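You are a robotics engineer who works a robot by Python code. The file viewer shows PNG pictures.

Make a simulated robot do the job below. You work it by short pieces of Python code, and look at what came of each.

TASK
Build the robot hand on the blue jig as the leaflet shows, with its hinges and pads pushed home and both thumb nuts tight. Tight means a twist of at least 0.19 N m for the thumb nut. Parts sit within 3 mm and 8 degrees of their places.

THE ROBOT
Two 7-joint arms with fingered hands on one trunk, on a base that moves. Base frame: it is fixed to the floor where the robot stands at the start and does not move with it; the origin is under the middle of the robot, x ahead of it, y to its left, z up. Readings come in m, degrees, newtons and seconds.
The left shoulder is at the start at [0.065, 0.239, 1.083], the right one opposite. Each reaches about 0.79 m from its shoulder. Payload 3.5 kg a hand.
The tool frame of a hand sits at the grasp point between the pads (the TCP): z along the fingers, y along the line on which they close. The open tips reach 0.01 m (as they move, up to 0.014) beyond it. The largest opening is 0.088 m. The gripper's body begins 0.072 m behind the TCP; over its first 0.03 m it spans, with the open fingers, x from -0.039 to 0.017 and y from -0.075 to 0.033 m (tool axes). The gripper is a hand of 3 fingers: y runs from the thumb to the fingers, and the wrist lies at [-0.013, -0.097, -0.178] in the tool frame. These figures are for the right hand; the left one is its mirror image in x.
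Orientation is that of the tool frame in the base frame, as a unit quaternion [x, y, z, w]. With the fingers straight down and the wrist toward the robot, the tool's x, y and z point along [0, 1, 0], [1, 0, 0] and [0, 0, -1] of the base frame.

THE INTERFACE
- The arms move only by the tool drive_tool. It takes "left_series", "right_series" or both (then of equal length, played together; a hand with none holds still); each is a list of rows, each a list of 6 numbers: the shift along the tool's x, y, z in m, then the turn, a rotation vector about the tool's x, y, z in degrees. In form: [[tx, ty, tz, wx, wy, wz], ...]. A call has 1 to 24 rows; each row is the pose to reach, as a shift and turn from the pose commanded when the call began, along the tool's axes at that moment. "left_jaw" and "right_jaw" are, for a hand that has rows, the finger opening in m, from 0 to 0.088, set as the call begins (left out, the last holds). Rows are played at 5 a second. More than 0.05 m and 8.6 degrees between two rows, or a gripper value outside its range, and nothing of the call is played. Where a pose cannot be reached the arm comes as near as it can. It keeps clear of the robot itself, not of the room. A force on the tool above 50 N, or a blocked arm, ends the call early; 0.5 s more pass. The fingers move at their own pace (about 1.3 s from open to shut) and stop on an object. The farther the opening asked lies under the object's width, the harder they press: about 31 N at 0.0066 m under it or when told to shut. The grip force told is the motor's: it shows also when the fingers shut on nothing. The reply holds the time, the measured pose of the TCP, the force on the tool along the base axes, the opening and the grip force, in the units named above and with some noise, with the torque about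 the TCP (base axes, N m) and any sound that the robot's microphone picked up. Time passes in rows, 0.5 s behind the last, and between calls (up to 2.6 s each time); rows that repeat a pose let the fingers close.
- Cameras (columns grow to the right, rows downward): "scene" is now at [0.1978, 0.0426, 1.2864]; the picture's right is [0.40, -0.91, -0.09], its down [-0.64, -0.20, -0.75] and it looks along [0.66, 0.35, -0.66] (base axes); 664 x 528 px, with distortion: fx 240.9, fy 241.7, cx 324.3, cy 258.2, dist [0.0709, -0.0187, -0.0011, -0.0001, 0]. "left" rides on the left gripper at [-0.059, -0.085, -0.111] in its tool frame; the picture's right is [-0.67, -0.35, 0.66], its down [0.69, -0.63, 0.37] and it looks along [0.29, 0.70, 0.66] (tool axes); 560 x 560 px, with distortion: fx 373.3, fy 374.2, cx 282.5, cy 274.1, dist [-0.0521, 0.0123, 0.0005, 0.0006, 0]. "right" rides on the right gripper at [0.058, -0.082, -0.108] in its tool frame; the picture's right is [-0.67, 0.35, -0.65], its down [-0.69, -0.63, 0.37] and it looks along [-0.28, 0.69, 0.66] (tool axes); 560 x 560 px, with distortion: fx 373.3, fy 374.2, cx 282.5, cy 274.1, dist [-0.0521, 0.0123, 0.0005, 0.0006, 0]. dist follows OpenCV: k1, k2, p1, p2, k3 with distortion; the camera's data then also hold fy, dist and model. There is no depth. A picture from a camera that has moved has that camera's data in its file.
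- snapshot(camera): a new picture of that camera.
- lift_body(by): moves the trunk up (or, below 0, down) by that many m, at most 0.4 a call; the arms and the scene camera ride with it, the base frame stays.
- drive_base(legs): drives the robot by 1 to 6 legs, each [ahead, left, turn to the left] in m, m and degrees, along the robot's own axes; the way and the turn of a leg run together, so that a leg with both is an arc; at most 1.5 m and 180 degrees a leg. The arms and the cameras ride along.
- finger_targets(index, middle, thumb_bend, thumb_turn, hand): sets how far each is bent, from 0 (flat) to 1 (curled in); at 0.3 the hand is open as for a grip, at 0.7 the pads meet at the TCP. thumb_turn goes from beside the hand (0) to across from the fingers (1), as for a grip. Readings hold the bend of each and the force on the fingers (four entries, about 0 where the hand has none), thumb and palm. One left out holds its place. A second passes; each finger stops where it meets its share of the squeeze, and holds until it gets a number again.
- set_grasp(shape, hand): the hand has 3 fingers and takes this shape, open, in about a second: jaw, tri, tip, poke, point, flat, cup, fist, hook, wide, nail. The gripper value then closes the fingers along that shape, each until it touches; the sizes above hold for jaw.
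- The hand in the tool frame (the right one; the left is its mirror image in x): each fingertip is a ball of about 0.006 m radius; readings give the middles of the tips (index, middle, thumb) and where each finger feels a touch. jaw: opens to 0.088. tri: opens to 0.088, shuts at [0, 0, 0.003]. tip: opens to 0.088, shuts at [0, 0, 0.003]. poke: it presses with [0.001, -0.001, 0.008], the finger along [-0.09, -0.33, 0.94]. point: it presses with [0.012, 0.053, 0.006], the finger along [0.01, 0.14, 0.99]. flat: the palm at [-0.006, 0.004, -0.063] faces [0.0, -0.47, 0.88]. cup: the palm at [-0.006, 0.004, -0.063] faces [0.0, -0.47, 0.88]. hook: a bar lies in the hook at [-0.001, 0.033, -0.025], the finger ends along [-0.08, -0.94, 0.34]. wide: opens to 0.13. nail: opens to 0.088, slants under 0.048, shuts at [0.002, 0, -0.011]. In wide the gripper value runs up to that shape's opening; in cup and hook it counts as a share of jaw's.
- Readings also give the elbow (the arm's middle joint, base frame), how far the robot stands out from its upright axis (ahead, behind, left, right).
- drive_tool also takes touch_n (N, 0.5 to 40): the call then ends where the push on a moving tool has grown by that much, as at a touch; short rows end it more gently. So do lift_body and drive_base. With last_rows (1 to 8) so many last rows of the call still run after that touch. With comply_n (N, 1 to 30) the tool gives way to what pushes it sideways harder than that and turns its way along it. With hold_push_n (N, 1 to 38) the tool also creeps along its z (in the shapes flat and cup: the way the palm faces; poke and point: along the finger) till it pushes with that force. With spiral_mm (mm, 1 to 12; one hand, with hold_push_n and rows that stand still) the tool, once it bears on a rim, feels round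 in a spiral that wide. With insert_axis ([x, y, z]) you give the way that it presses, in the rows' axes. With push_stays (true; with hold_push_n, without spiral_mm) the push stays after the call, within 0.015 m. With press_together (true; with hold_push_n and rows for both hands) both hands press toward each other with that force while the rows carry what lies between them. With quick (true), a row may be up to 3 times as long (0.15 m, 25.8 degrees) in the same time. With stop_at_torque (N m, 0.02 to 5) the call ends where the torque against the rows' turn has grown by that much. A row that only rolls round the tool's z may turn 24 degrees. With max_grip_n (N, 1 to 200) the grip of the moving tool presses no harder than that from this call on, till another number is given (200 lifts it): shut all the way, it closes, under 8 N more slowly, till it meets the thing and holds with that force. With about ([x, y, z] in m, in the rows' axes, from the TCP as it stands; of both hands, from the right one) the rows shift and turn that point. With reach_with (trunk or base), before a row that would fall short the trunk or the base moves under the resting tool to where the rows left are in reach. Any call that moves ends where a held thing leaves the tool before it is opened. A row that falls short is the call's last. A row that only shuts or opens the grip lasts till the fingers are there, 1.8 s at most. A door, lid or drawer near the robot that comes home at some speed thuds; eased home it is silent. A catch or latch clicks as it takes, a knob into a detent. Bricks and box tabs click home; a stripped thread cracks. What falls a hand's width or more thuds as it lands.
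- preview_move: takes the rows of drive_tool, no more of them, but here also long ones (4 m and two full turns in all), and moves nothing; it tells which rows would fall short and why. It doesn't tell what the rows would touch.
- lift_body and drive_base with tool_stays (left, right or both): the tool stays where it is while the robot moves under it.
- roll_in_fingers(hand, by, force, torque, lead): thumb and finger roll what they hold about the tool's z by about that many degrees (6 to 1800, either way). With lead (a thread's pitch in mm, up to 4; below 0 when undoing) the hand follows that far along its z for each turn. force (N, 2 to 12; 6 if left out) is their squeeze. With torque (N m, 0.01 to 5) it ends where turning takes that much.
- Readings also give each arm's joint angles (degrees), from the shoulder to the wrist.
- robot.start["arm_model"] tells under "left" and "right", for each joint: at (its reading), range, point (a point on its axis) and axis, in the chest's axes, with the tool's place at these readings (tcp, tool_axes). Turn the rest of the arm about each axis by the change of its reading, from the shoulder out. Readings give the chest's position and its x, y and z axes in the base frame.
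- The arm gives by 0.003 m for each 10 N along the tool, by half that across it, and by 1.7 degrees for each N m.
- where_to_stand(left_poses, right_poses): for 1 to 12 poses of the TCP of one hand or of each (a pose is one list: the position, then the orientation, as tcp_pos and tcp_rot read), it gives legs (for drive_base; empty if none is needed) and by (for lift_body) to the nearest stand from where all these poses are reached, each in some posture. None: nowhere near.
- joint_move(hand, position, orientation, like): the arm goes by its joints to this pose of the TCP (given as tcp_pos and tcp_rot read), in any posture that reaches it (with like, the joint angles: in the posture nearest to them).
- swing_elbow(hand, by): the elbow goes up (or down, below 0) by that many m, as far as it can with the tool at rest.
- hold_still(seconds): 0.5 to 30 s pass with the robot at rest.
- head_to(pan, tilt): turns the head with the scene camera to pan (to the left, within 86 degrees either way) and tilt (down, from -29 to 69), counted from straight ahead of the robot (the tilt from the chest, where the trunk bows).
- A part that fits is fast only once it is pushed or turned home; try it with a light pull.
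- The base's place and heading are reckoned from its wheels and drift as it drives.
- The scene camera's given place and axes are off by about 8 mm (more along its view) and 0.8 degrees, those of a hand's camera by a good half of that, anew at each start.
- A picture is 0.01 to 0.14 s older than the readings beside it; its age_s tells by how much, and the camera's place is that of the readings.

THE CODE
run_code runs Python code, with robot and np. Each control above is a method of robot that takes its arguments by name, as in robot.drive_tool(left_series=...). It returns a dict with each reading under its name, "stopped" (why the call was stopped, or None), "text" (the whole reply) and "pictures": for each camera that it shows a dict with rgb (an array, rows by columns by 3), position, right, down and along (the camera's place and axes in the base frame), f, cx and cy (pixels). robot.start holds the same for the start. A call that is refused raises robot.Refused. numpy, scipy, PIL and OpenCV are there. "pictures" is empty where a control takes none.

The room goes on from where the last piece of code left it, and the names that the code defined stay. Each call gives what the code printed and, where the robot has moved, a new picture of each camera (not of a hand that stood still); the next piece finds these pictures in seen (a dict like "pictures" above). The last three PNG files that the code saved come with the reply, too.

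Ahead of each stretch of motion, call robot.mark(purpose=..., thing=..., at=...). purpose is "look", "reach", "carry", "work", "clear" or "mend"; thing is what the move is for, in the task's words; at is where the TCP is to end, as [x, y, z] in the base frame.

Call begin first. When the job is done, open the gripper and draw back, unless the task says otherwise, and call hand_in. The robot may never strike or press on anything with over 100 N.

Request:
begin()

```text
The code runs in /workdir/runs/start0.
time: 0.0
left_tcp_pos: [0.349, 0.4008, 1.0137]
left_tcp_rot: [0.707, 0.707, -0.001, 0.0]
left_wrist_force: [-0.4, 1.3, -0.5]
left_wrist_torque: [0.01, -0.02, 0.01]
left_width: 0.0876
left_grip_force: 0.1
left_shape: jaw
left_bend: [0.3, 0.3, 0.3, 0.97]
left_finger forces: [0.0, 0.1, 0.1, 0.0, 0.0, 0.0]
left_fingertips: [[-0.0045, 0.0485, 0.0016], [0.0091, 0.0506, 0.0034], [0.0004, -0.05, 0.0013]]
left_joint angles: [-32.7, 81.1, 71.0, 135.7, 117.4, -94.5, 60.8]
left_elbow: [0.0123, 0.5397, 1.0858]
right_tcp_pos: [0.3398, 0.0557, 1.0899]
right_tcp_rot: [0.707, 0.707, -0.001, -0.001]
right_wrist_force: [0.7, -1.0, -0.8]
right_wrist_torque: [0.01, -0.02, -0.03]
right_width: 0.0876
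right_grip_force: 0.0
right_shape: jaw
right_bend: [0.3, 0.3, 0.3, 0.97]
right_finger forces: [0.0, 0.1, 0.0, 0.0, 0.1, 0.1]
right_fingertips: [[0.0047, 0.0487, 0.0016], [-0.009, 0.0501, 0.0026], [-0.0007, -0.0491, 0.0014]]
right_joint angles: [141.2, 36.6, -73.9, 119.3, -121.3, 113.8, -103.7]
right_elbow: [0.3206, -0.2314, 1.3035]
trunk travel left (down, up): [-0.166, 0.289]
robot x, y, heading: [-0.0002, 0.0003, -0.1]
stands out: [0.412, 0.232, 0.607, 0.302]
chest position: [0.0379, 0.0021, 1.0843]
chest axes: [[0.9754, -0.0004, -0.2203], [0.0, 1.0, -0.0017], [0.2203, 0.0017, 0.9754]]
head pan, tilt: [23.9, 29.9]
at 0 s; pictures: scene, right, left
```

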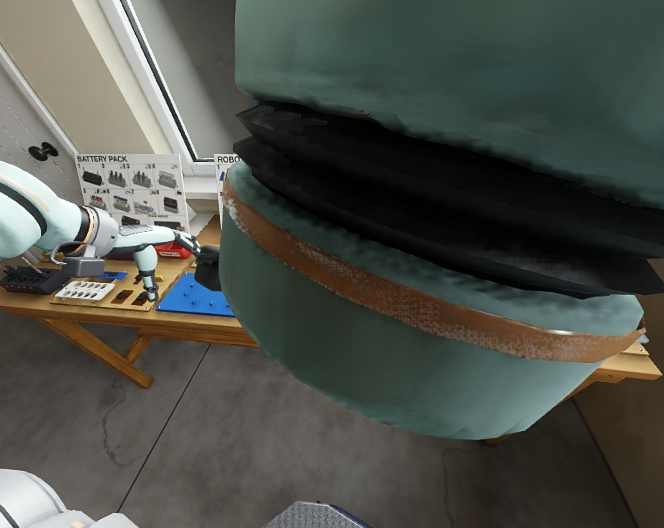

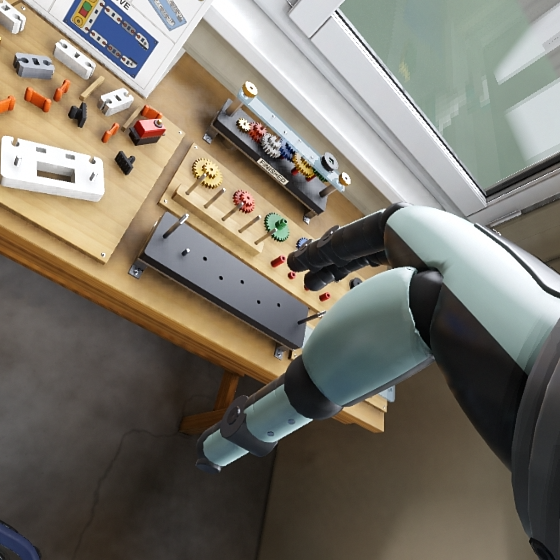

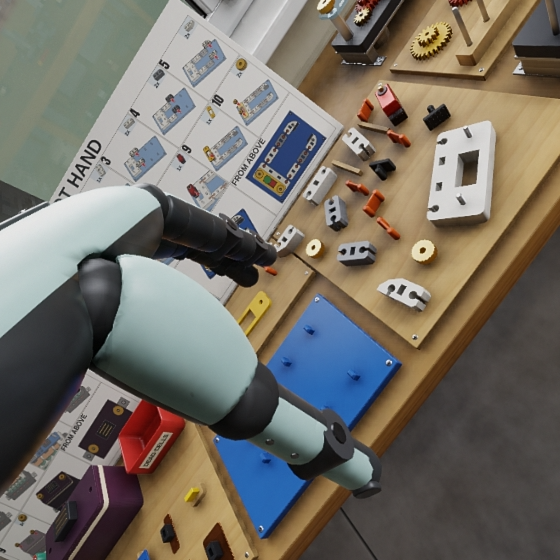

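```python
import numpy as np, cv2, json
from PIL import Image
print(robot.start.keys())
print(robot.start['arm_model'])
for k,p in robot.start['pictures'].items():
    print(k,{a:b for a,b in p.items() if a!='rgb'})
im=Image.fromarray(robot.start['pictures']['left']['rgb'])
im.resize((1680,1680),Image.LANCZOS).save('a.png')
im=Image.fromarray(robot.start['pictures']['right']['rgb'])
im.resize((1680,1680),Image.LANCZOS).save('b.png')
print([a for a in dir(robot) if not a.startswith('_')])
```

```text
dict_keys(['stopped', 'text', 'time', 'left_tcp_pos', 'left_tcp_rot', 'left_wrist_force', 'left_wrist_torque', 'left_width', 'left_grip_force', 'left_shape', 'left_bend', 'left_finger forces', 'left_fingertips', 'left_joint angles', 'left_elbow', 'right_tcp_pos', 'right_tcp_rot', 'right_wrist_force', 'right_wrist_torque', 'right_width', 'right_grip_force', 'right_shape', 'right_bend', 'right_finger forces', 'right_fingertips', 'right_joint angles', 'right_elbow', 'trunk travel left (down, up)', 'robot x, y, heading', 'stands out', 'chest position', 'chest axes', 'head pan, tilt', 'pictures', 'arm_model'])
{'left': {'at': [-32.7, 81.08, 70.98, 135.72, 117.35, -94.54, 60.81], 'range': [[-66.0, 170.0], [-23.0, 147.0], [-147.0, 147.0], [2.0, 144.0], [-164.0, 164.0], [-164.0, 164.0], [-172.0, 172.0]], 'point': [[0.0371, 0.1711, 0.0011], [0.0263, 0.2376, 0.0042], [0.0049, 0.325, -0.0037], [-0.0242, 0.5357, -0.0037], [0.0484, 0.512, 0.0543], [0.1808, 0.4096, 0.1533], [0.2228, 0.4097, 0.1178]], 'axis': [[0.0011, -0.9548, -0.2971], [0.8427, 0.1608, -0.5138], [0.2379, -0.9674, 0.0874], [0.6393, 0.0882, -0.7639], [-0.6808, 0.5267, -0.5089], [-0.8698, -0.4219, -0.2558], [-0.7639, -0.0018, 0.6453]], 'slides': [False, False, False, False, False, False, False], 'tcp': [0.3147, 0.3973, 0.0013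], 'tool_axes': [[-0.0002, 1.0, 0.0025], [0.9751, -0.0003, 0.2218], [0.2218, 0.0025, -0.9751]]}, 'right': {'at': [141.23, 36.64, -73.91, 119.27, -121.26, 113.83, -103.69], 'range': [[-66.0, 170.0], [-23.0, 147.0], [-147.0, 147.0], [2.0, 144.0], [-164.0, 164.0], [-164.0, 164.0], [-172.0, 172.0]], 'point': [[0.0373, -0.1749, 0.0005], [0.0497, -0.2319, 0.0343], [0.1029, -0.2411, 0.1067], [0.2264, -0.234, 0.2798], [0.2134, -0.139, 0.2771], [0.1547, 0.0386, 0.2242], [0.1967, 0.0388, 0.1887]], 'axis': [[-0.0003, -0.9558, 0.2939], [0.7812, -0.1837, -0.5967], [0.5886, -0.1021, 0.802], [-0.8083, -0.0944, 0.5812], [-0.3021, 0.9138, -0.2717], [-0.162, 0.207, -0.9648], [0.7633, 0.0026, -0.646]], 'slides': [False, False, False, False, False, False, False], 'tcp': [0.2884, 0.0519, 0.0722], 'tool_axes': [[-0.0014, 1.0, 0.0023], [0.9753, 0.0009, 0.2208], [0.2208, 0.0026, -0.9753]]}}
scene {'position': array([0.1978, 0.0426, 1.2864]), 'right': array([ 0.3958, -0.9141, -0.0878]), 'down': array([-0.6352, -0.2035, -0.7451]), 'along': array([ 0.6632,  0.3507, -0.6611]), 'f': 240.9, 'cx': 324.3, 'cy': 258.2, 'fy': 241.7, 'dist': array([ 0.0709, -0.0187, -0.0011, -0.0001,  0.    ]), 'model': 'radial', 'age_s': 0.022}
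right {'position': array([0.2565, 0.114 , 1.1985]), 'right': array([ 0.3509, -0.6694,  0.6549]), 'down': array([-0.629 , -0.6865, -0.3648]), 'along': array([ 0.6937, -0.284 , -0.6619]), 'f': 373.3, 'cx': 282.5, 'cy': 274.1, 'fy': 374.2, 'dist': array([-0.0521,  0.0123,  0.0005,  0.0006,  0.    ]), 'model': 'radial', 'age_s': 0.043}
left {'position': array([0.2633, 0.3412, 1.1241]), 'right': array([-0.3489, -0.6708, -0.6544]), 'down': array([-0.6306,  0.6847, -0.3657]), 'along': array([ 0.6933,  0.2851, -0.6618]), 'f': 373.3, 'cx': 282.5, 'cy': 274.1, 'fy': 374.2, 'dist': array([-0.0521,  0.0123,  0.0005,  0.0006,  0.    ]), 'model': 'radial', 'age_s': 0.022}
['Refused', 'start']
at 0 s; pictures: a.png, b.png
```

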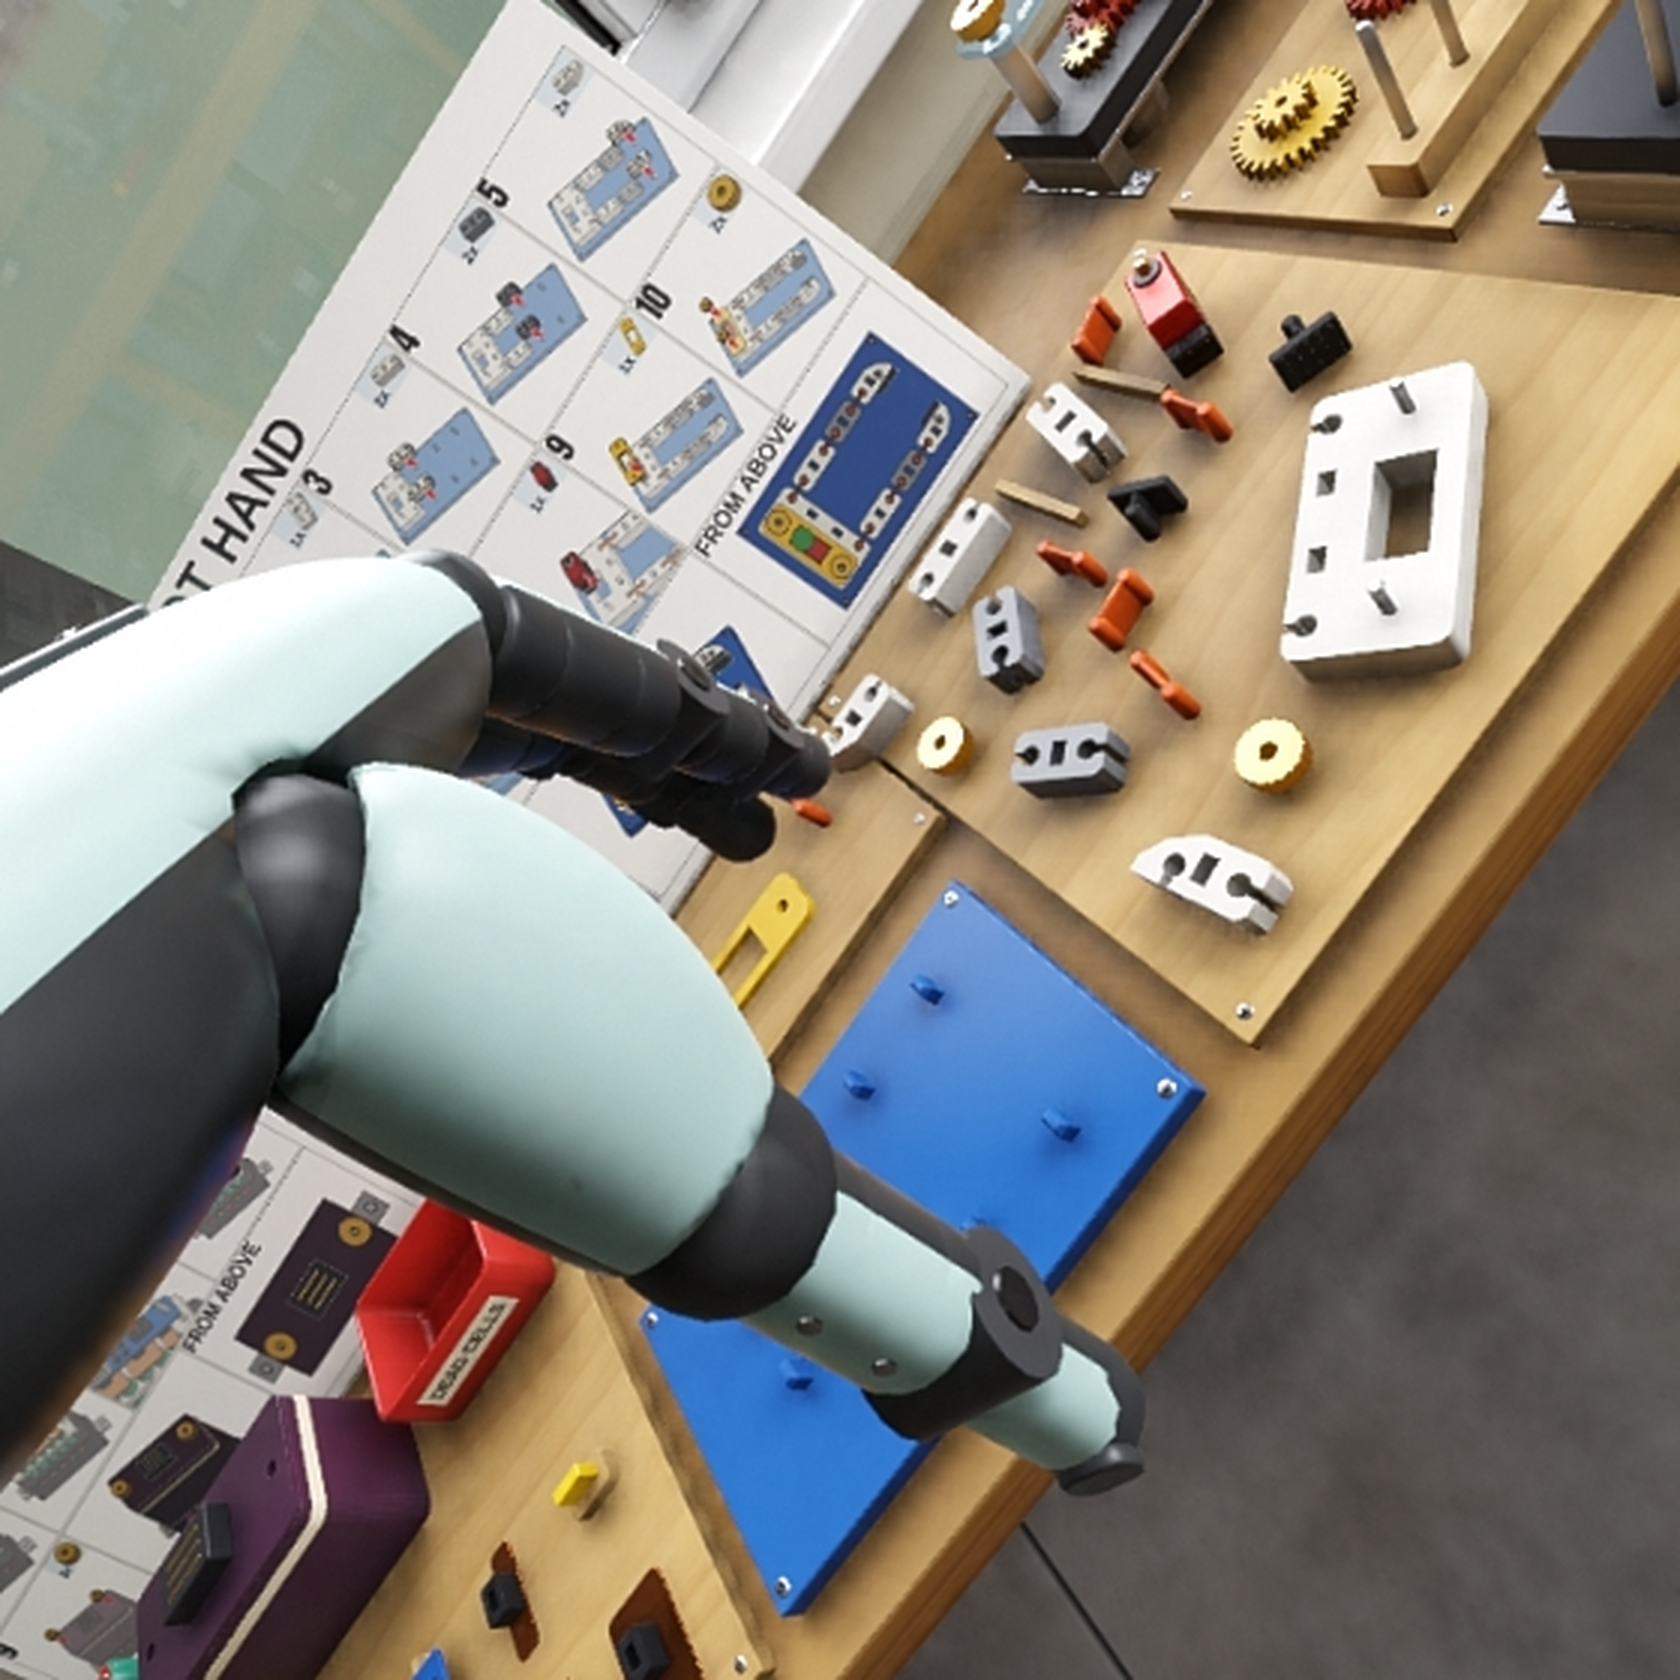

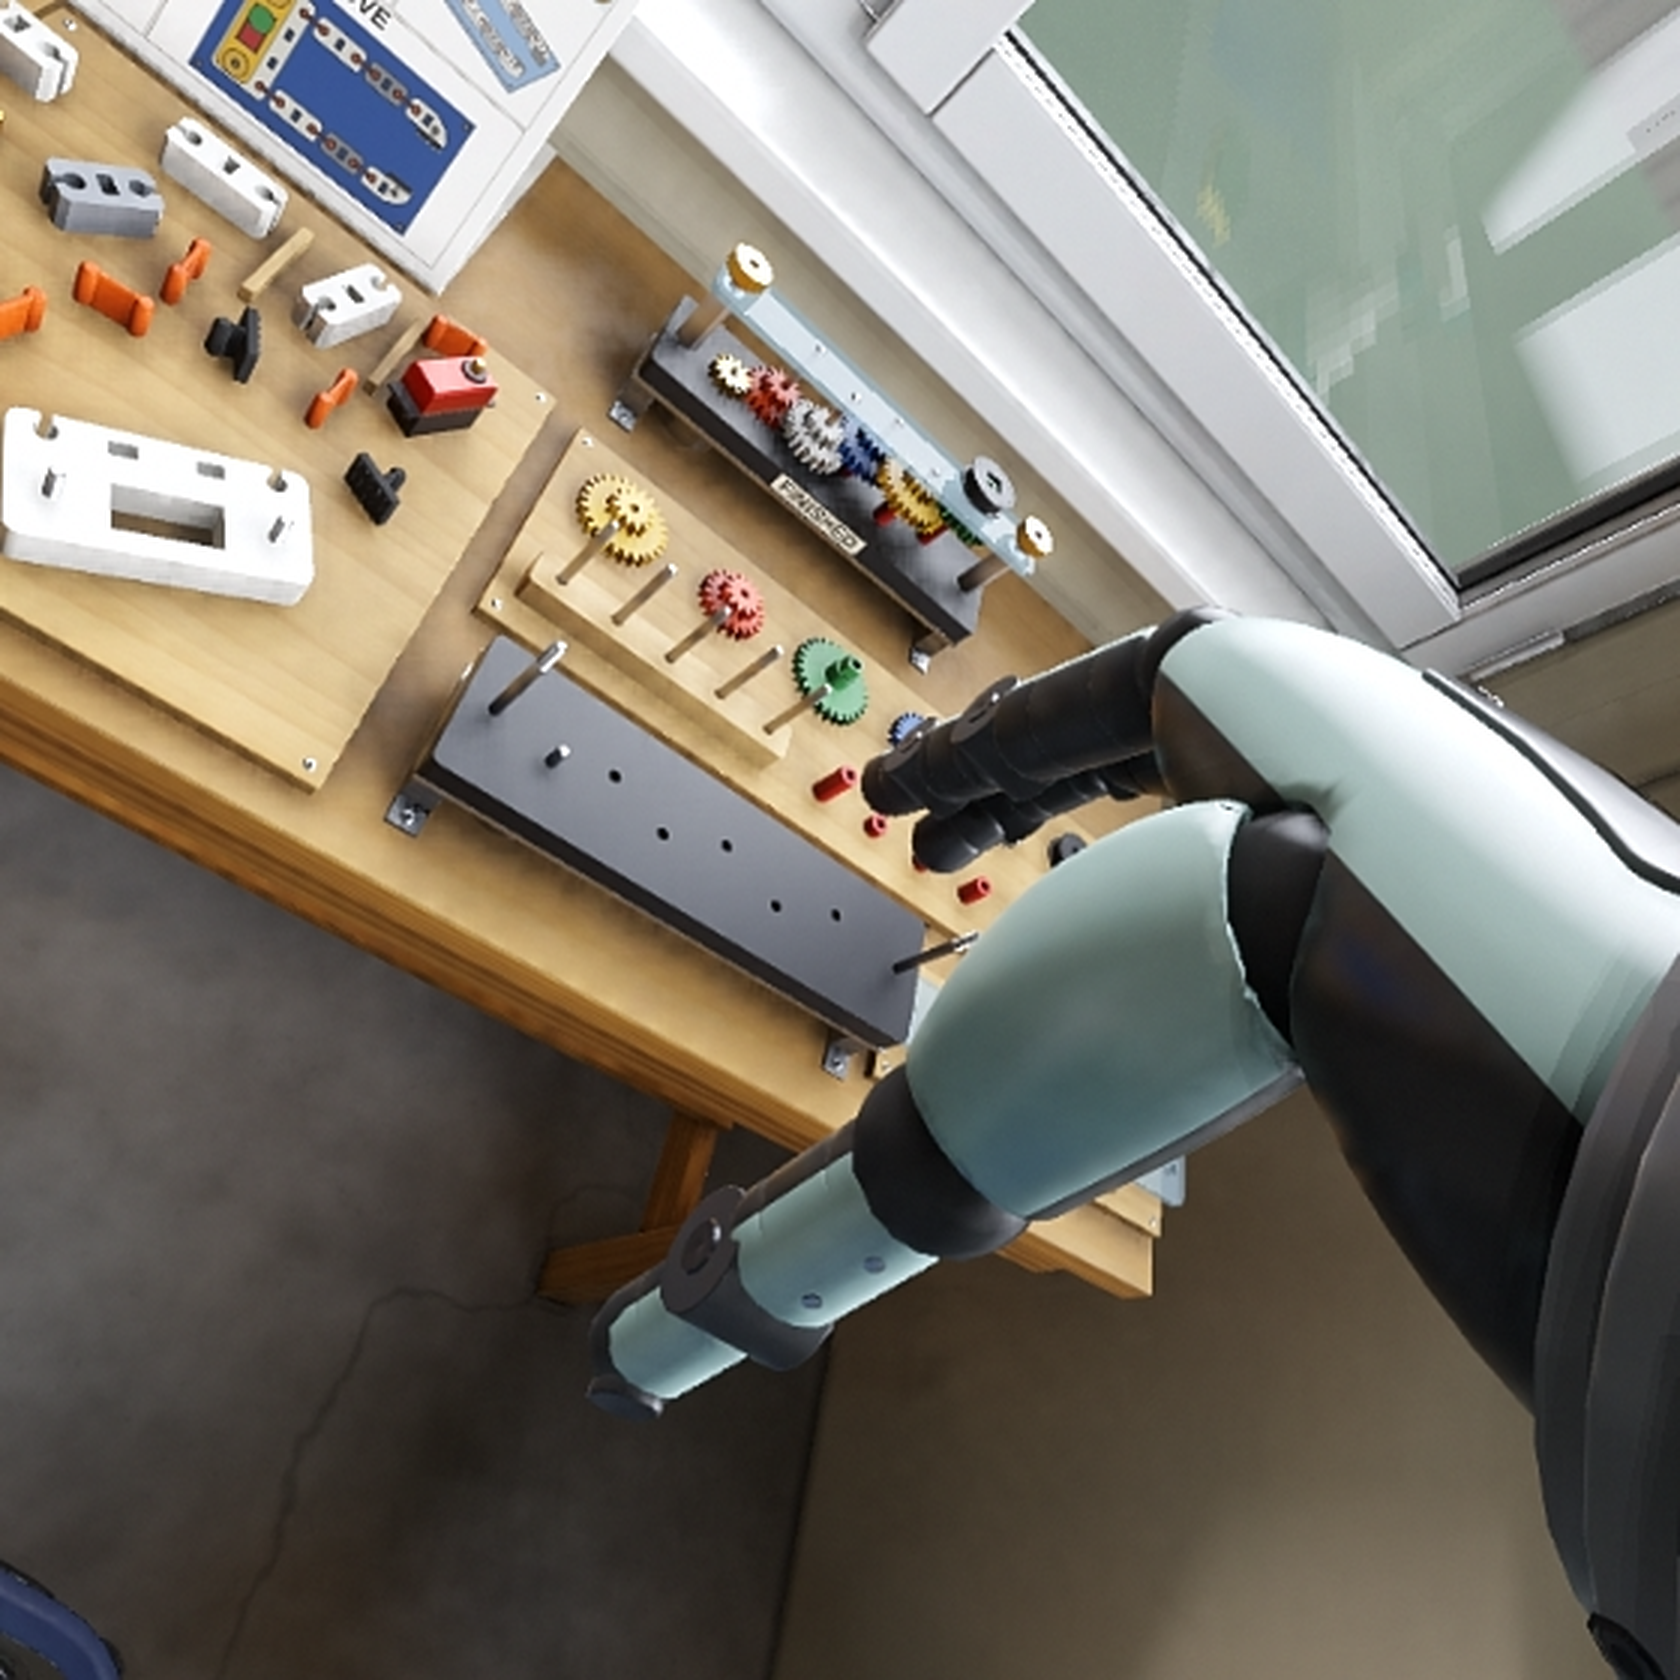

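```python
from scipy.spatial.transform import Rotation as Rot
import pickle, os, time
np.set_printoptions(precision=4,suppress=True,linewidth=160)
def Kof(p): return np.array([[p['f'],0,p['cx']],[0,p['fy'],p['cy']],[0,0,1.]])
def Rof(p):
    M=np.array([p['right'],p['down'],p['along']],float).T
    u,s,vt=np.linalg.svd(M); return u@vt
def ray(p,uv):
    uv=np.array(uv,float).reshape(-1,1,2)
    n=cv2.undistortPointsIter(uv,Kof(p),np.array(p['dist'],float),None,None,(3,50,1e-9)).reshape(-1,2)
    d=np.c_[n,np.ones(len(n))]@Rof(p).T
    return d/np.linalg.norm(d,axis=1,keepdims=True)
def proj(p,X):
    X=np.array(X,float).reshape(-1,3)
    c=(X-p['position'])@Rof(p)
    x=c[:,0]/c[:,2]; y=c[:,1]/c[:,2]
    k1,k2,p1,p2,k3=p['dist']; r2=x*x+y*y
    f=1+k1*r2+k2*r2*r2+k3*r2**3
    xd=x*f+2*p1*x*y+p2*(r2+2*x*x); yd=y*f+p1*(r2+2*y*y)+2*p2*x*y
    uv=np.c_[p['f']*xd+p['cx'],p['fy']*yd+p['cy']]
    uv[(c[:,2]<=0)|(r2>3.6)]=-1e4
    return uv
def onz(p,uv,z):
    d=ray(p,uv); t=(z-p['position'][2])/d[:,2]
    return p['position']+d*t[:,None]
def tri(obs):
    A=np.zeros((3,3));b=np.zeros(3)
    for p,uv in obs:
        d=ray(p,uv)[0]; M=np.eye(3)-np.outer(d,d); A+=M; b+=M@p['position']
    X=np.linalg.solve(A,b)
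    return X,[float(np.round(np.linalg.norm(proj(p,X)[0]-uv),2)) for p,uv in obs]
def ortho(p,x0,x1,y0,y1,z,res=0.0005,grid=0.02,fn=None):
    # picture from above: up = +x, left = +y
    xs=np.arange(x1,x0,-res); ys=np.arange(y1,y0,-res)
    Y,X=np.meshgrid(ys,xs)
    uv=proj(p,np.c_[X.ravel(),Y.ravel(),np.full(X.size,z)]).astype(np.float32)
    im=cv2.remap(p['rgb'],uv[:,0].reshape(X.shape),uv[:,1].reshape(X.shape),cv2.INTER_CUBIC)
    im=np.ascontiguousarray(im)
    if grid:
        for x in np.arange(np.ceil(x0/grid)*grid,x1,grid):
            r=int(round((x1-x)/res)); cv2.line(im,(0,r),(12,r),(255,0,255),1); cv2.putText(im,'%.3f'%x,(14,r+4),0,0.4,(255,0,255),1)
            for y in np.arange(np.ceil(y0/grid)*grid,y1,grid):
                c=int(round((y1-y)/res)); cv2.drawMarker(im,(c,r),(0,255,0),cv2.MARKER_CROSS,5,1)
        for y in np.arange(np.ceil(y0/grid)*grid,y1,grid):
            c=int(round((y1-y)/res)); cv2.line(im,(c,0),(c,12),(255,0,255),1); cv2.putText(im,'%.3f'%y,(c-18,24),0,0.35,(255,0,255),1)
    if fn: Image.fromarray(im).save(fn)
    return im
S0=robot.start['pictures']
L=S0['left'];R=S0['right']
def u3(a,b): return ((a+.5)/3-.5,(b+.5)/3-.5)
for n,a,b in [('screw gear board near',(1443,209),(497,604)),('screw gear board far',(1187,195),(587,441)),('palm stud r top',(1397,388),(283,522)),('palm stud l top',(1376,590),(52,478)),('servo top',(1141,259),(479,366))]:
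    print(n,tri([(L,u3(*a)),(R,u3(*b))]))
```

```text
screw gear board near (array([0.6223, 0.1465, 0.7848]), [0.56, 0.46])
screw gear board far (array([0.7509, 0.1798, 0.7861]), [0.32, 0.29])
palm stud r top (array([0.5527, 0.2212, 0.8081]), [1.16, 1.0])
palm stud l top (array([0.5004, 0.2772, 0.8033]), [0.96, 0.87])
servo top (array([0.6863, 0.2293, 0.8251]), [1.22, 1.11])
at 0 s; pictures: none, as the robot has not moved
```

```python
ortho(L,0.36,0.82,0.1,0.8,0.785,res=0.0005,grid=0.05,fn='a.png')
ortho(S0['scene'],0.3,0.9,0.1,1.1,0.785,res=0.001,grid=0.05,fn='b.png')
print(onz(L,[u3(952,880),u3(1205,1090),u3(790,1612),u3(640,1315)],0.785))
print(onz(L,[u3(1030,380),u3(690,890)],0.78))
```

```text
[[0.5513 0.4591 0.785 ]
 [0.4155 0.4239 0.785 ]
 [0.362  0.6513 0.785 ]
 [0.4956 0.6872 0.785 ]]
[[0.7536 0.2873 0.78  ]
 [0.674  0.5863 0.78  ]]
at 0 s; pictures: a.png, b.png
```

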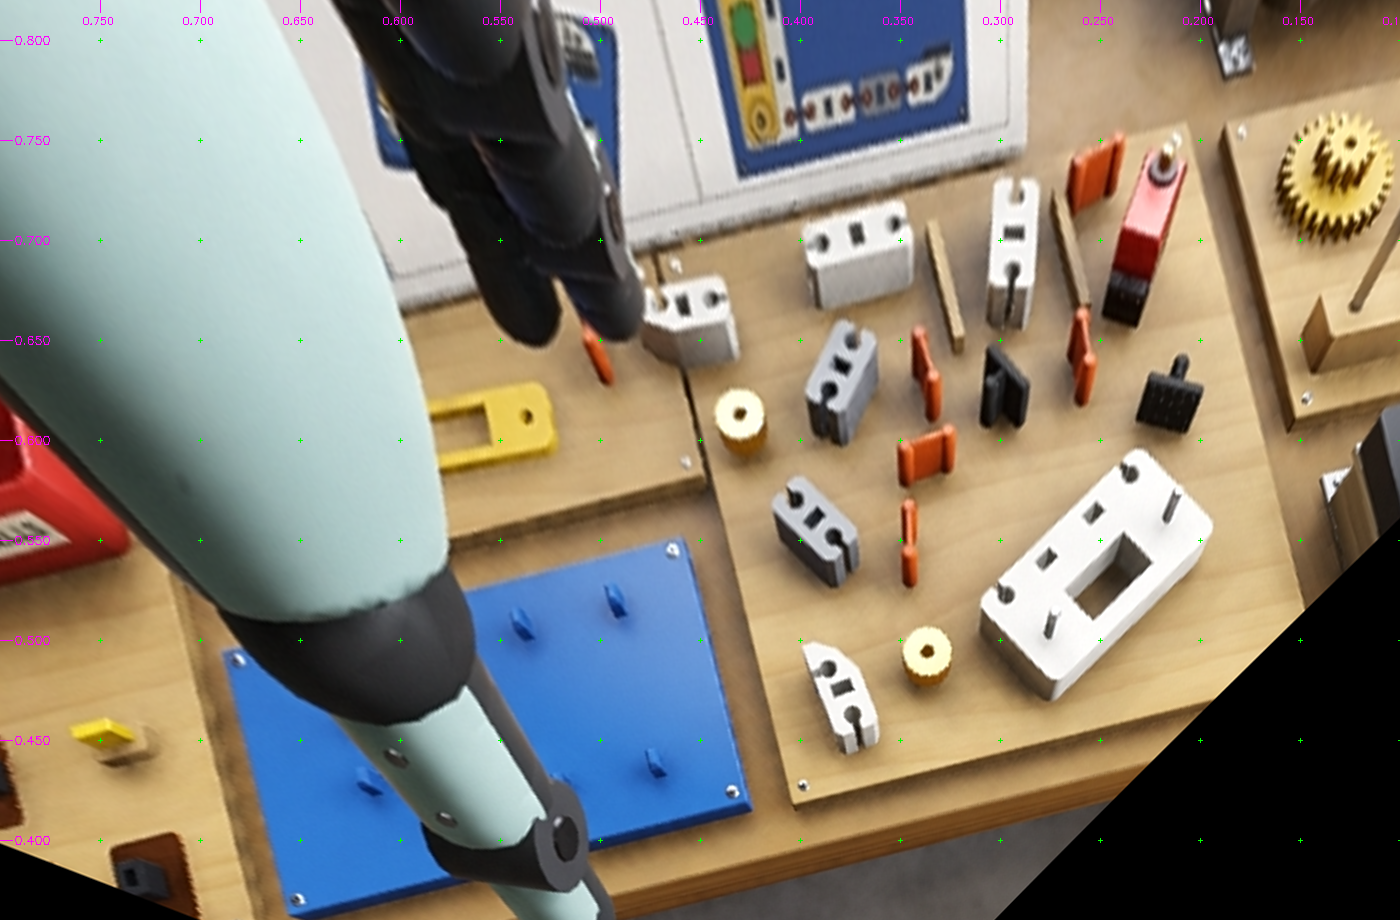

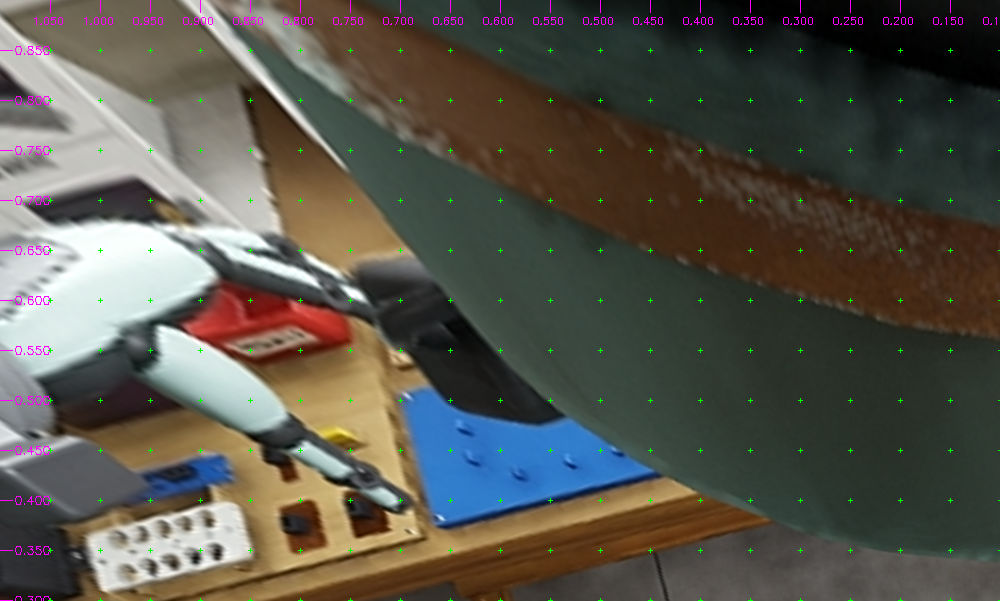

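```python
from scipy.optimize import least_squares
AM=robot.start['arm_model']
def fk_chest(h,q,pts=False):
    m=AM[h]; Rr=np.eye(3); t=np.zeros(3); P=[]
    for i in range(7):
        a=np.array(m['axis'][i]);a=a/np.linalg.norm(a); p=np.array(m['point'][i])
        P.append(Rr@p+t)
        Ri=Rot.from_rotvec(a*np.radians(q[i]-m['at'][i])).as_matrix()
        t=Rr@(p-Ri@p)+t; Rr=Rr@Ri
    T=Rr@np.array(m['tcp'])+t; A=Rr@np.array(m['tool_axes']).T
    return (T,A,np.array(P)) if pts else (T,A)
st=robot.start
C=np.array(st['chest axes']).T; c0=np.array(st['chest position'])
for h in ['left','right']:
    T,A,P=fk_chest(h,st[h+'_joint angles'],True)
    print(h,C@T+c0,st[h+'_tcp_pos']); print(C@A); print(P@C.T+c0)
    print(np.linalg.norm(P[3]-P[1]),np.linalg.norm(P[5]-P[3]),np.linalg.norm(P[6]-P[5]))
print(os.cpu_count())
try:
    import matplotlib; print('mpl')
except Exception as e: print(e)
for m in ['torch','numba','skimage','trimesh','mujoco']:
    import importlib.util; print(m, importlib.util.find_spec(m) is not None)
```

```text
left [0.3452 0.3991 1.0157] [0.349, 0.4008, 1.0137]
[[ 0.0008  1.      0.0017]
 [ 1.     -0.0007 -0.0003]
 [-0.0002  0.0017 -1.    ]]
[[0.0743 0.1732 1.0769]
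 [0.0645 0.2397 1.0822]
 [0.0419 0.3271 1.0791]
 [0.0135 0.5378 1.0852]
 [0.0971 0.5142 1.1258]
 [0.2481 0.4119 1.1934]
 [0.2812 0.4119 1.1496]]
0.30245044014479006 0.2873590281204373 0.054993272315802415
right [0.335  0.0542 1.0908] [0.3398, 0.0557, 1.0899]
[[-0.0025  0.9999  0.0007]
 [ 1.      0.0025  0.0005]
 [ 0.0005  0.0007 -1.    ]]
[[ 0.0744 -0.1728  1.0769]
 [ 0.0939 -0.2298  1.1072]
 [ 0.1618 -0.2388  1.1661]
 [ 0.3205 -0.2313  1.3076]
 [ 0.3071 -0.1363  1.3076]
 [ 0.2381  0.0411  1.2686]
 [ 0.2712  0.0413  1.2247]]
0.3024856185948613 0.28730299802425735 0.05499354507576324
2
No module named 'matplotlib'
torch False
numba False
skimage False
trimesh False
mujoco True
at 0 s; pictures: none, as the robot has not moved
```

```python
def Rdown(yaw,tilt=0,roll=0):
    # tool pointing down, tool y along heading yaw; tilt>0: fingers lean toward tool y
    R0=np.array([[0,1,0],[1,0,0],[0,0,-1.]]).T
    return Rot.from_euler('z',yaw,degrees=True).as_matrix()@R0@Rot.from_euler('x',-tilt,degrees=True).as_matrix()@Rot.from_euler('y',roll,degrees=True).as_matrix()
_A={h:np.array(AM[h]['axis'])/np.linalg.norm(AM[h]['axis'],axis=1,keepdims=True) for h in AM}
def rv(a,th):
    K=np.array([[0,-a[2],a[1]],[a[2],0,-a[0]],[-a[1],a[0],0]]); return np.eye(3)+np.sin(th)*K+(1-np.cos(th))*K@K
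def fkJ(h,q):
    m=AM[h]; Rr=np.eye(3); t=np.zeros(3); P=[];W=[]
    for i in range(7):
        a=_A[h][i]; p=np.array(m['point'][i])
        P.append(Rr@p+t); W.append(Rr@a)
        Ri=rv(a,np.radians(q[i]-m['at'][i]))
        t=Rr@(p-Ri@p)+t; Rr=Rr@Ri
    T=Rr@np.array(m['tcp'])+t; A=Rr@np.array(m['tool_axes']).T
    P=np.array(P);W=np.array(W)
    return T,A,np.r_[np.cross(W,T-P).T,W.T],P
def ik(h,p,Rm,q0,C,c0,iters=80,margin=4):
    pc=C.T@(np.array(p)-c0); Rc=C.T@Rm
    rg=np.array(AM[h]['range']); lo=rg[:,0]+margin; hi=rg[:,1]-margin
    q=np.clip(np.array(q0,float),lo,hi)
    for it in range(iters):
        T,A,J,P=fkJ(h,q)
        e=np.r_[pc-T,0.2*Rot.from_matrix(Rc@A.T).as_rotvec()]
        if np.linalg.norm(e)<3e-4: return q,True,P@C.T+c0
        J=J.copy();J[3:]*=0.2
        w=np.ones(7)
        for k in range(2):
            Jw=J*w; dq=w*(Jw.T@np.linalg.solve(Jw@Jw.T+2e-4*np.eye(6),e))
            w[((q<=lo+1e-6)&(dq<0))|((q>=hi-1e-6)&(dq>0))]=0
        dq=np.degrees(dq); dq*=min(1,15/max(1e-9,abs(dq).max()))
        q=np.clip(q+dq,lo,hi)
    return q,False,P@C.T+c0
qR0=np.array([32.7,60,-50,100,-100,90,-60])
# robot-centred frame, positions (ahead,left)
for dz in [0,0.1]:
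  cc=c0+[0,0,dz]
  for pos in [(0.42,-0.35),(0.55,-0.35),(0.62,-0.35),(0.42,-0.15),(0.6,-0.15),(0.42,0.0),(0.55,0.05),(0.45,0.15)]:
    p=[pos[0],pos[1],0.8]
    q,ok,P=ik('right',p,Rdown(20),qR0,C,cc,200)
    out=[]
    for sgn in(-1,1):
        qq=q.copy();last=None
        for y in range(20,20+sgn*220,sgn*10):
            qq,ok,P2=ik('right',p,Rdown(y),qq,C,cc)
            if not ok:break
            last=y
        out.append(last)
    print(dz,pos,out,q.round(0),P[3].round(2))
```

```text
0 (0.42, -0.35) [0, 30] [  46.  105.  -64.  129. -139.   28. -139.] [ 0.14 -0.53  1.14]
0 (0.55, -0.35) [-190, 20] [  65.   86.  -71.  102. -115.   37. -168.] [ 0.22 -0.51  1.09]
0 (0.62, -0.35) [None, None] [ 100.   74. -117.   86.  -90.   18. -168.] [ 0.3  -0.45  1.14]
0 (0.42, -0.15) [None, None] [  81.   72.  -88.  136. -160.   68. -120.] [ 0.3  -0.46  1.09]
0 (0.6, -0.15) [-130, 40] [  78.   57.  -74.   97. -143.   59. -146.] [ 0.34 -0.41  1.04]
0 (0.42, 0.0) [-190, 20] [ 122.   30. -121.  124. -160.   66.  -72.] [ 0.39 -0.23  1.19]
0 (0.55, 0.05) [-80, 60] [  93.   30.  -86.   92. -154.   73. -124.] [ 0.4  -0.26  1.05]
0 (0.45, 0.15) [-70, 70] [ 101.   13.  -92.   93. -158.   84. -109.] [ 0.39 -0.17  1.07]
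0.1 (0.42, -0.35) [10, 80] [  35.   90.  -64.  117. -160.   27. -128.] [ 0.16 -0.53  1.16]
0.1 (0.55, -0.35) [0, 120] [  53.   75.  -69.   91. -123.   29. -165.] [ 0.24 -0.5   1.12]
0.1 (0.62, -0.35) [None, None] [  84.   65. -111.   74.  -90.   10. -168.] [ 0.32 -0.44  1.17]
0.1 (0.42, -0.15) [None, None] [  50.   64.  -66.  121. -160.   63. -139.] [ 0.27 -0.47  1.11]
0.1 (0.6, -0.15) [-100, 40] [  70.   49.  -78.   86. -150.   48. -140.] [ 0.34 -0.39  1.09]
0.1 (0.42, 0.0) [None, None] [ 125.    5. -142.  110. -160.   49.  -41.] [ 0.38 -0.15  1.24]
0.1 (0.55, 0.05) [-60, 60] [  85.   23.  -92.   80. -160.   62. -117.] [ 0.39 -0.24  1.1 ]
0.1 (0.45, 0.15) [-40, 140] [  96.    5. -104.   82. -160.   71.  -98.] [ 0.38 -0.14  1.12]
at 0 s; pictures: none, as the robot has not moved
```

```python
rng=np.random.default_rng(0)
def allik(h,p,Rm,C,c0,n=16):
    rg=np.array(AM[h]['range']); out=[]
    s=1 if h=='right' else -1
    for i in range(n):
        q0=np.array([rng.uniform(0,120),rng.uniform(10,100),-s*rng.uniform(-20,120),rng.uniform(50,120),rng.uniform(-150,150),(1 if i%2 else -1)*rng.uniform(30,110),rng.uniform(-150,150)])
        q,ok,P=ik(h,p,Rm,q0,C,c0,50,margin=6)
        if ok and P[3][2]>0.88: out.append((q,P[3]))
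    return out
t0=time.time()
for dz in [0.0,0.12]:
  cc=c0+[0,0,dz]
  for pos in [(0.42,-0.35),(0.6,-0.35),(0.42,-0.15),(0.6,-0.15),(0.42,0.05),(0.55,0.05)]:
    s1='';s2=''
    for y in range(-180,180,20):
        o=allik('right',[pos[0],pos[1],0.8],Rdown(y),C,cc,10)
        s1+='+' if any(q[5]>0 for q,e in o) else '.'
        s2+='-' if any(q[5]<0 for q,e in o) else '.'
    print(dz,pos,s1[:9],s1[9:],' ',s2[:9],s2[9:])
print(time.time()-t0)
```

```text
0.0 (0.42, -0.35) ++++++++. +++++++++   -----.--- ---------
0.0 (0.6, -0.35) ..+++++++ ++++++...   ..------- ------...
0.0 (0.42, -0.15) +++++++++ ..+++++++   -------.- ---------
0.0 (0.6, -0.15) ...++++++ +++++++..   ...------ -------..
0.0 (0.42, 0.05) +++++++++ +++++++++   --.------ ---------
0.0 (0.55, 0.05) .....++++ +++++++..   .....---- -------..
0.12 (0.42, -0.35) +++++++++ +++++++++   --------- ---------
0.12 (0.6, -0.35) ...++++++ +++++....   ...------ -----....
0.12 (0.42, -0.15) +++++++++ +.+++++++   --------- ---------
0.12 (0.6, -0.15) ....+++++ +.++++...   ....----- ------...
0.12 (0.42, 0.05) +++++++++ +++.+++++   --------- ---------
0.12 (0.55, 0.05) ......+++ ++++++...   ......--- ------...
15.304239511489868
at 0 s; pictures: none, as the robot has not moved
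```

```python
cc=c0+[0,0,0.08]
for pos in [(0.55,-0.25),(0.45,0.0)]:
  print(pos)
  for y in range(-120,150,30):
    o=allik('right',[pos[0],pos[1],0.8],Rdown(y),C,cc,30)
    rg=np.array(AM['right']['range'])
    for sg in (1,-1):
        oo=[(np.minimum(q-rg[:,0],rg[:,1]-q).min(),q,e) for q,e in o if q[5]*sg>0]
        if oo:
            m,q,e=max(oo,key=lambda a:a[0]); print('  ',y,sg,round(m),q.round(0),e.round(2))
```

```text
(0.55, -0.25)
   -120 1 39 [  92.   36. -105.   63. -125.  113.  -51.] [ 0.39 -0.3   1.13]
   -120 -1 26 [  78.   37.  -78.   63.  121. -136. -146.] [ 0.37 -0.32  1.07]
   -90 1 32 [  97.   40. -115.   80. -129.   97.  -55.] [ 0.39 -0.32  1.16]
   -90 -1 18 [  45.    0.    2.   79.   21. -146.  146.] [ 0.26 -0.21  0.91]
   -60 1 26 [  40.   24.  -24.   93.  124.  136. -146.] [ 0.25 -0.33  0.92]
   -60 -1 29 [  39.   22.  -21.   93.   42. -135.  132.] [ 0.25 -0.32  0.91]
   -30 1 7 [  38.   39.  -32.  102.  157.  107. -143.] [ 0.24 -0.39  0.95]
   -30 -1 42 [  33.   28.  -20.  102.   37. -109.   93.] [ 0.22 -0.35  0.91]
   0 -1 41 [ 27.  24.  -7. 103.  42. -92.  47.] [ 0.19 -0.35  0.9 ]
   30 1 8 [  59.   68.  -69.   98. -132.   38. -164.] [ 0.27 -0.47  1.09]
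   30 -1 47 [ 31.  42. -18.  97.  69. -74.  17.] [ 0.21 -0.42  0.95]
   60 1 47 [  49.   60.  -48.   85. -103.   56.  125.] [ 0.26 -0.46  1.04]
   60 -1 59 [ 37.  41. -15.  85.  94. -84. -20.] [ 0.23 -0.41  0.96]
   90 1 67 [ 65.  58. -68.  69. -79.  70.  78.] [ 0.31 -0.43  1.08]
   90 -1 53 [  46.   37.  -13.   68.  111. -107.  -44.] [ 0.28 -0.38  0.97]
   120 1 49 [ 77.  49. -84.  51. -76.  92.  38.] [ 0.35 -0.38  1.1 ]
   120 -1 30 [  62.   41.  -40.   51.  134. -114.  -70.] [ 0.33 -0.37  1.03]
(0.45, 0.0)
   -120 1 29 [  94.    6.  -98.   57. -125.  126.  -34.] [ 0.38 -0.15  1.1 ]
   -120 -1 24 [  87.    6.  -86.   57.  140. -139. -116.] [ 0.37 -0.16  1.07]
   -90 1 30 [  98.    7. -103.   71. -133.  121.  -46.] [ 0.38 -0.15  1.12]
   -90 -1 30 [  96.    8. -100.   71.  128. -124. -142.] [ 0.38 -0.15  1.11]
   -60 1 24 [ 102.   11. -108.   86. -140.  109.  -54.] [ 0.39 -0.16  1.14]
   -60 -1 13 [  91.   13.  -97.   86.  108. -126. -159.] [ 0.39 -0.18  1.1 ]
   -30 1 22 [ 111.   12. -119.   99. -142.   87.  -54.] [ 0.39 -0.16  1.19]
   -30 -1 20 [  35.   -3.  -42.   98.   27. -137.  125.] [ 0.21 -0.19  0.88]
   0 1 20 [  44.   17.  -55.  108.  142.  117. -152.] [ 0.26 -0.28  0.91]
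   0 -1 36 [  41.   14.  -51.  108.   36. -117.  101.] [ 0.24 -0.27  0.9 ]
   30 -1 34 [ 32.  13. -38. 110.  38. -97.  52.] [ 0.21 -0.27  0.88]
   60 1 14 [  74.   43.  -84.  107. -148.   49. -158.] [ 0.35 -0.36  1.06]
   60 -1 38 [ 46.  30. -49. 106.  63. -75.  27.] [ 0.28 -0.34  0.94]
   90 1 39 [  58.   35.  -58.   96. -125.   68.  131.] [ 0.32 -0.35  0.99]
   90 -1 49 [ 49.  28. -45.  95.  89. -81. -12.] [ 0.29 -0.33  0.95]
   120 1 58 [ 79.  35. -82.  82. -86.  64.  91.] [ 0.37 -0.31  1.07]
   120 -1 50 [ 61.  27. -53.  82. 114. -90. -41.] [ 0.33 -0.3   0.99]
at 0 s; pictures: none, as the robot has not moved
```

```python
PP=[]
for n,a,b in [('tr',(872,330),(477,125)),('br',(980,410),(403,237)),('bl',(847,610),(189,61))]:
    X,e=tri([(L,u3(*a)),(R,u3(*b))]); print(n,X,e); PP.append(X)
ex=PP[1]-PP[2]; print(np.degrees(np.arctan2(ex[0],-ex[1])),ex)
ey=PP[0]-PP[1]; print(ey, np.degrees(np.arctan2(np.hypot(ey[0],ey[1]),ey[2])))
def plane_view(p,o,ex,ey,u0,u1,v0,v1,res,fn=None):
    us=np.arange(u0,u1,res); vs=np.arange(v1,v0,-res)
    U,V=np.meshgrid(us,vs)
    X=o+U.reshape(-1,1)*ex+V.reshape(-1,1)*ey
    uv=proj(p,X).astype(np.float32)
    im=cv2.remap(p['rgb'],uv[:,0].reshape(U.shape),uv[:,1].reshape(U.shape),cv2.INTER_LANCZOS4)
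    if fn: Image.fromarray(im).save(fn)
    return im
ex/=np.linalg.norm(ex); ey-=ex*(ex@ey); ey/=np.linalg.norm(ey)
plane_view(L,PP[1],ex,ey,-0.45,0.05,-0.04,0.3,0.0003,'a.png');
```

```text
tr [0.7896 0.3229 0.8434] [0.69, 0.71]
br [0.7556 0.314  0.7873] [0.85, 0.85]
bl [0.7367 0.4317 0.7798] [0.18, 0.21]
9.146610984930813 [ 0.019  -0.1177  0.0075]
[0.034  0.0089 0.0561] 32.05869538585272
at 0 s; pictures: a.png
```

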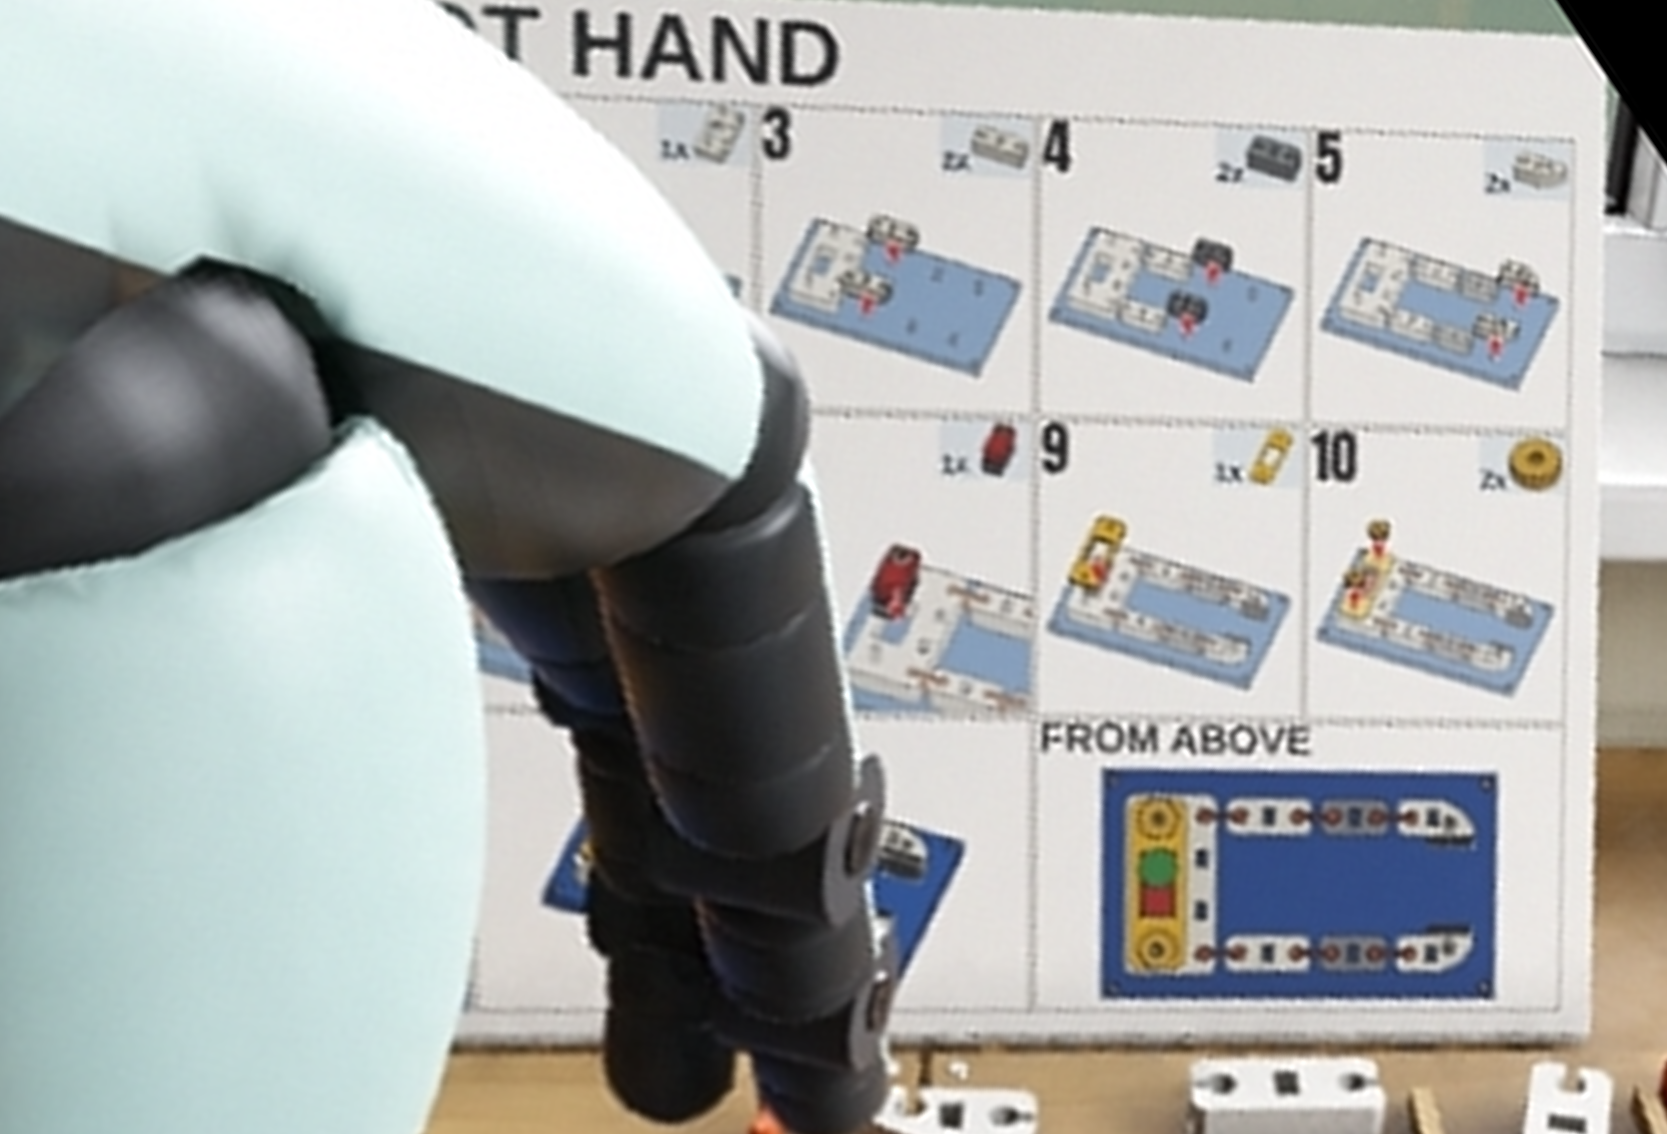

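```python
nb=np.array([np.cos(np.radians(13.2)),np.sin(np.radians(13.2)),0]); tb=np.array([-nb[1],nb[0],0])
def nt(X): X=np.array(X).reshape(-1,3); return np.c_[X@nb,X@tb,X[:,2]]
Sc=S0['scene']
print(nt(onz(Sc,[(147,388),(487,444),(300,502),(372,526)],0.0)))
print(nt(onz(Sc,[(300,502),(372,526),(268,525)],0.25)))
print(nt(onz(R,[u3(540,1295)],0.0)))
print(nt(onz(Sc,[(0,306),(200,334),(660,378)],0.777)))
ortho(Sc,-0.4,1.2,-0.8,1.6,0.0,res=0.002,grid=0.2,fn='a.png');
```

```text
[[ 0.5397  1.1142  0.    ]
 [ 0.56   -0.4923  0.    ]
 [ 0.2663  0.2151  0.    ]
 [ 0.2546 -0.0478  0.    ]]
[[ 0.2539  0.1726  0.25  ]
 [ 0.2445 -0.0392  0.25  ]
 [ 0.1949  0.2524  0.25  ]]
[[ 0.5523 -0.4916  0.    ]]
[[ 0.4816  1.0437  0.777 ]
 [ 0.4627  0.399   0.777 ]
 [ 0.4952 -0.5098  0.777 ]]
at 0 s; pictures: a.png
```

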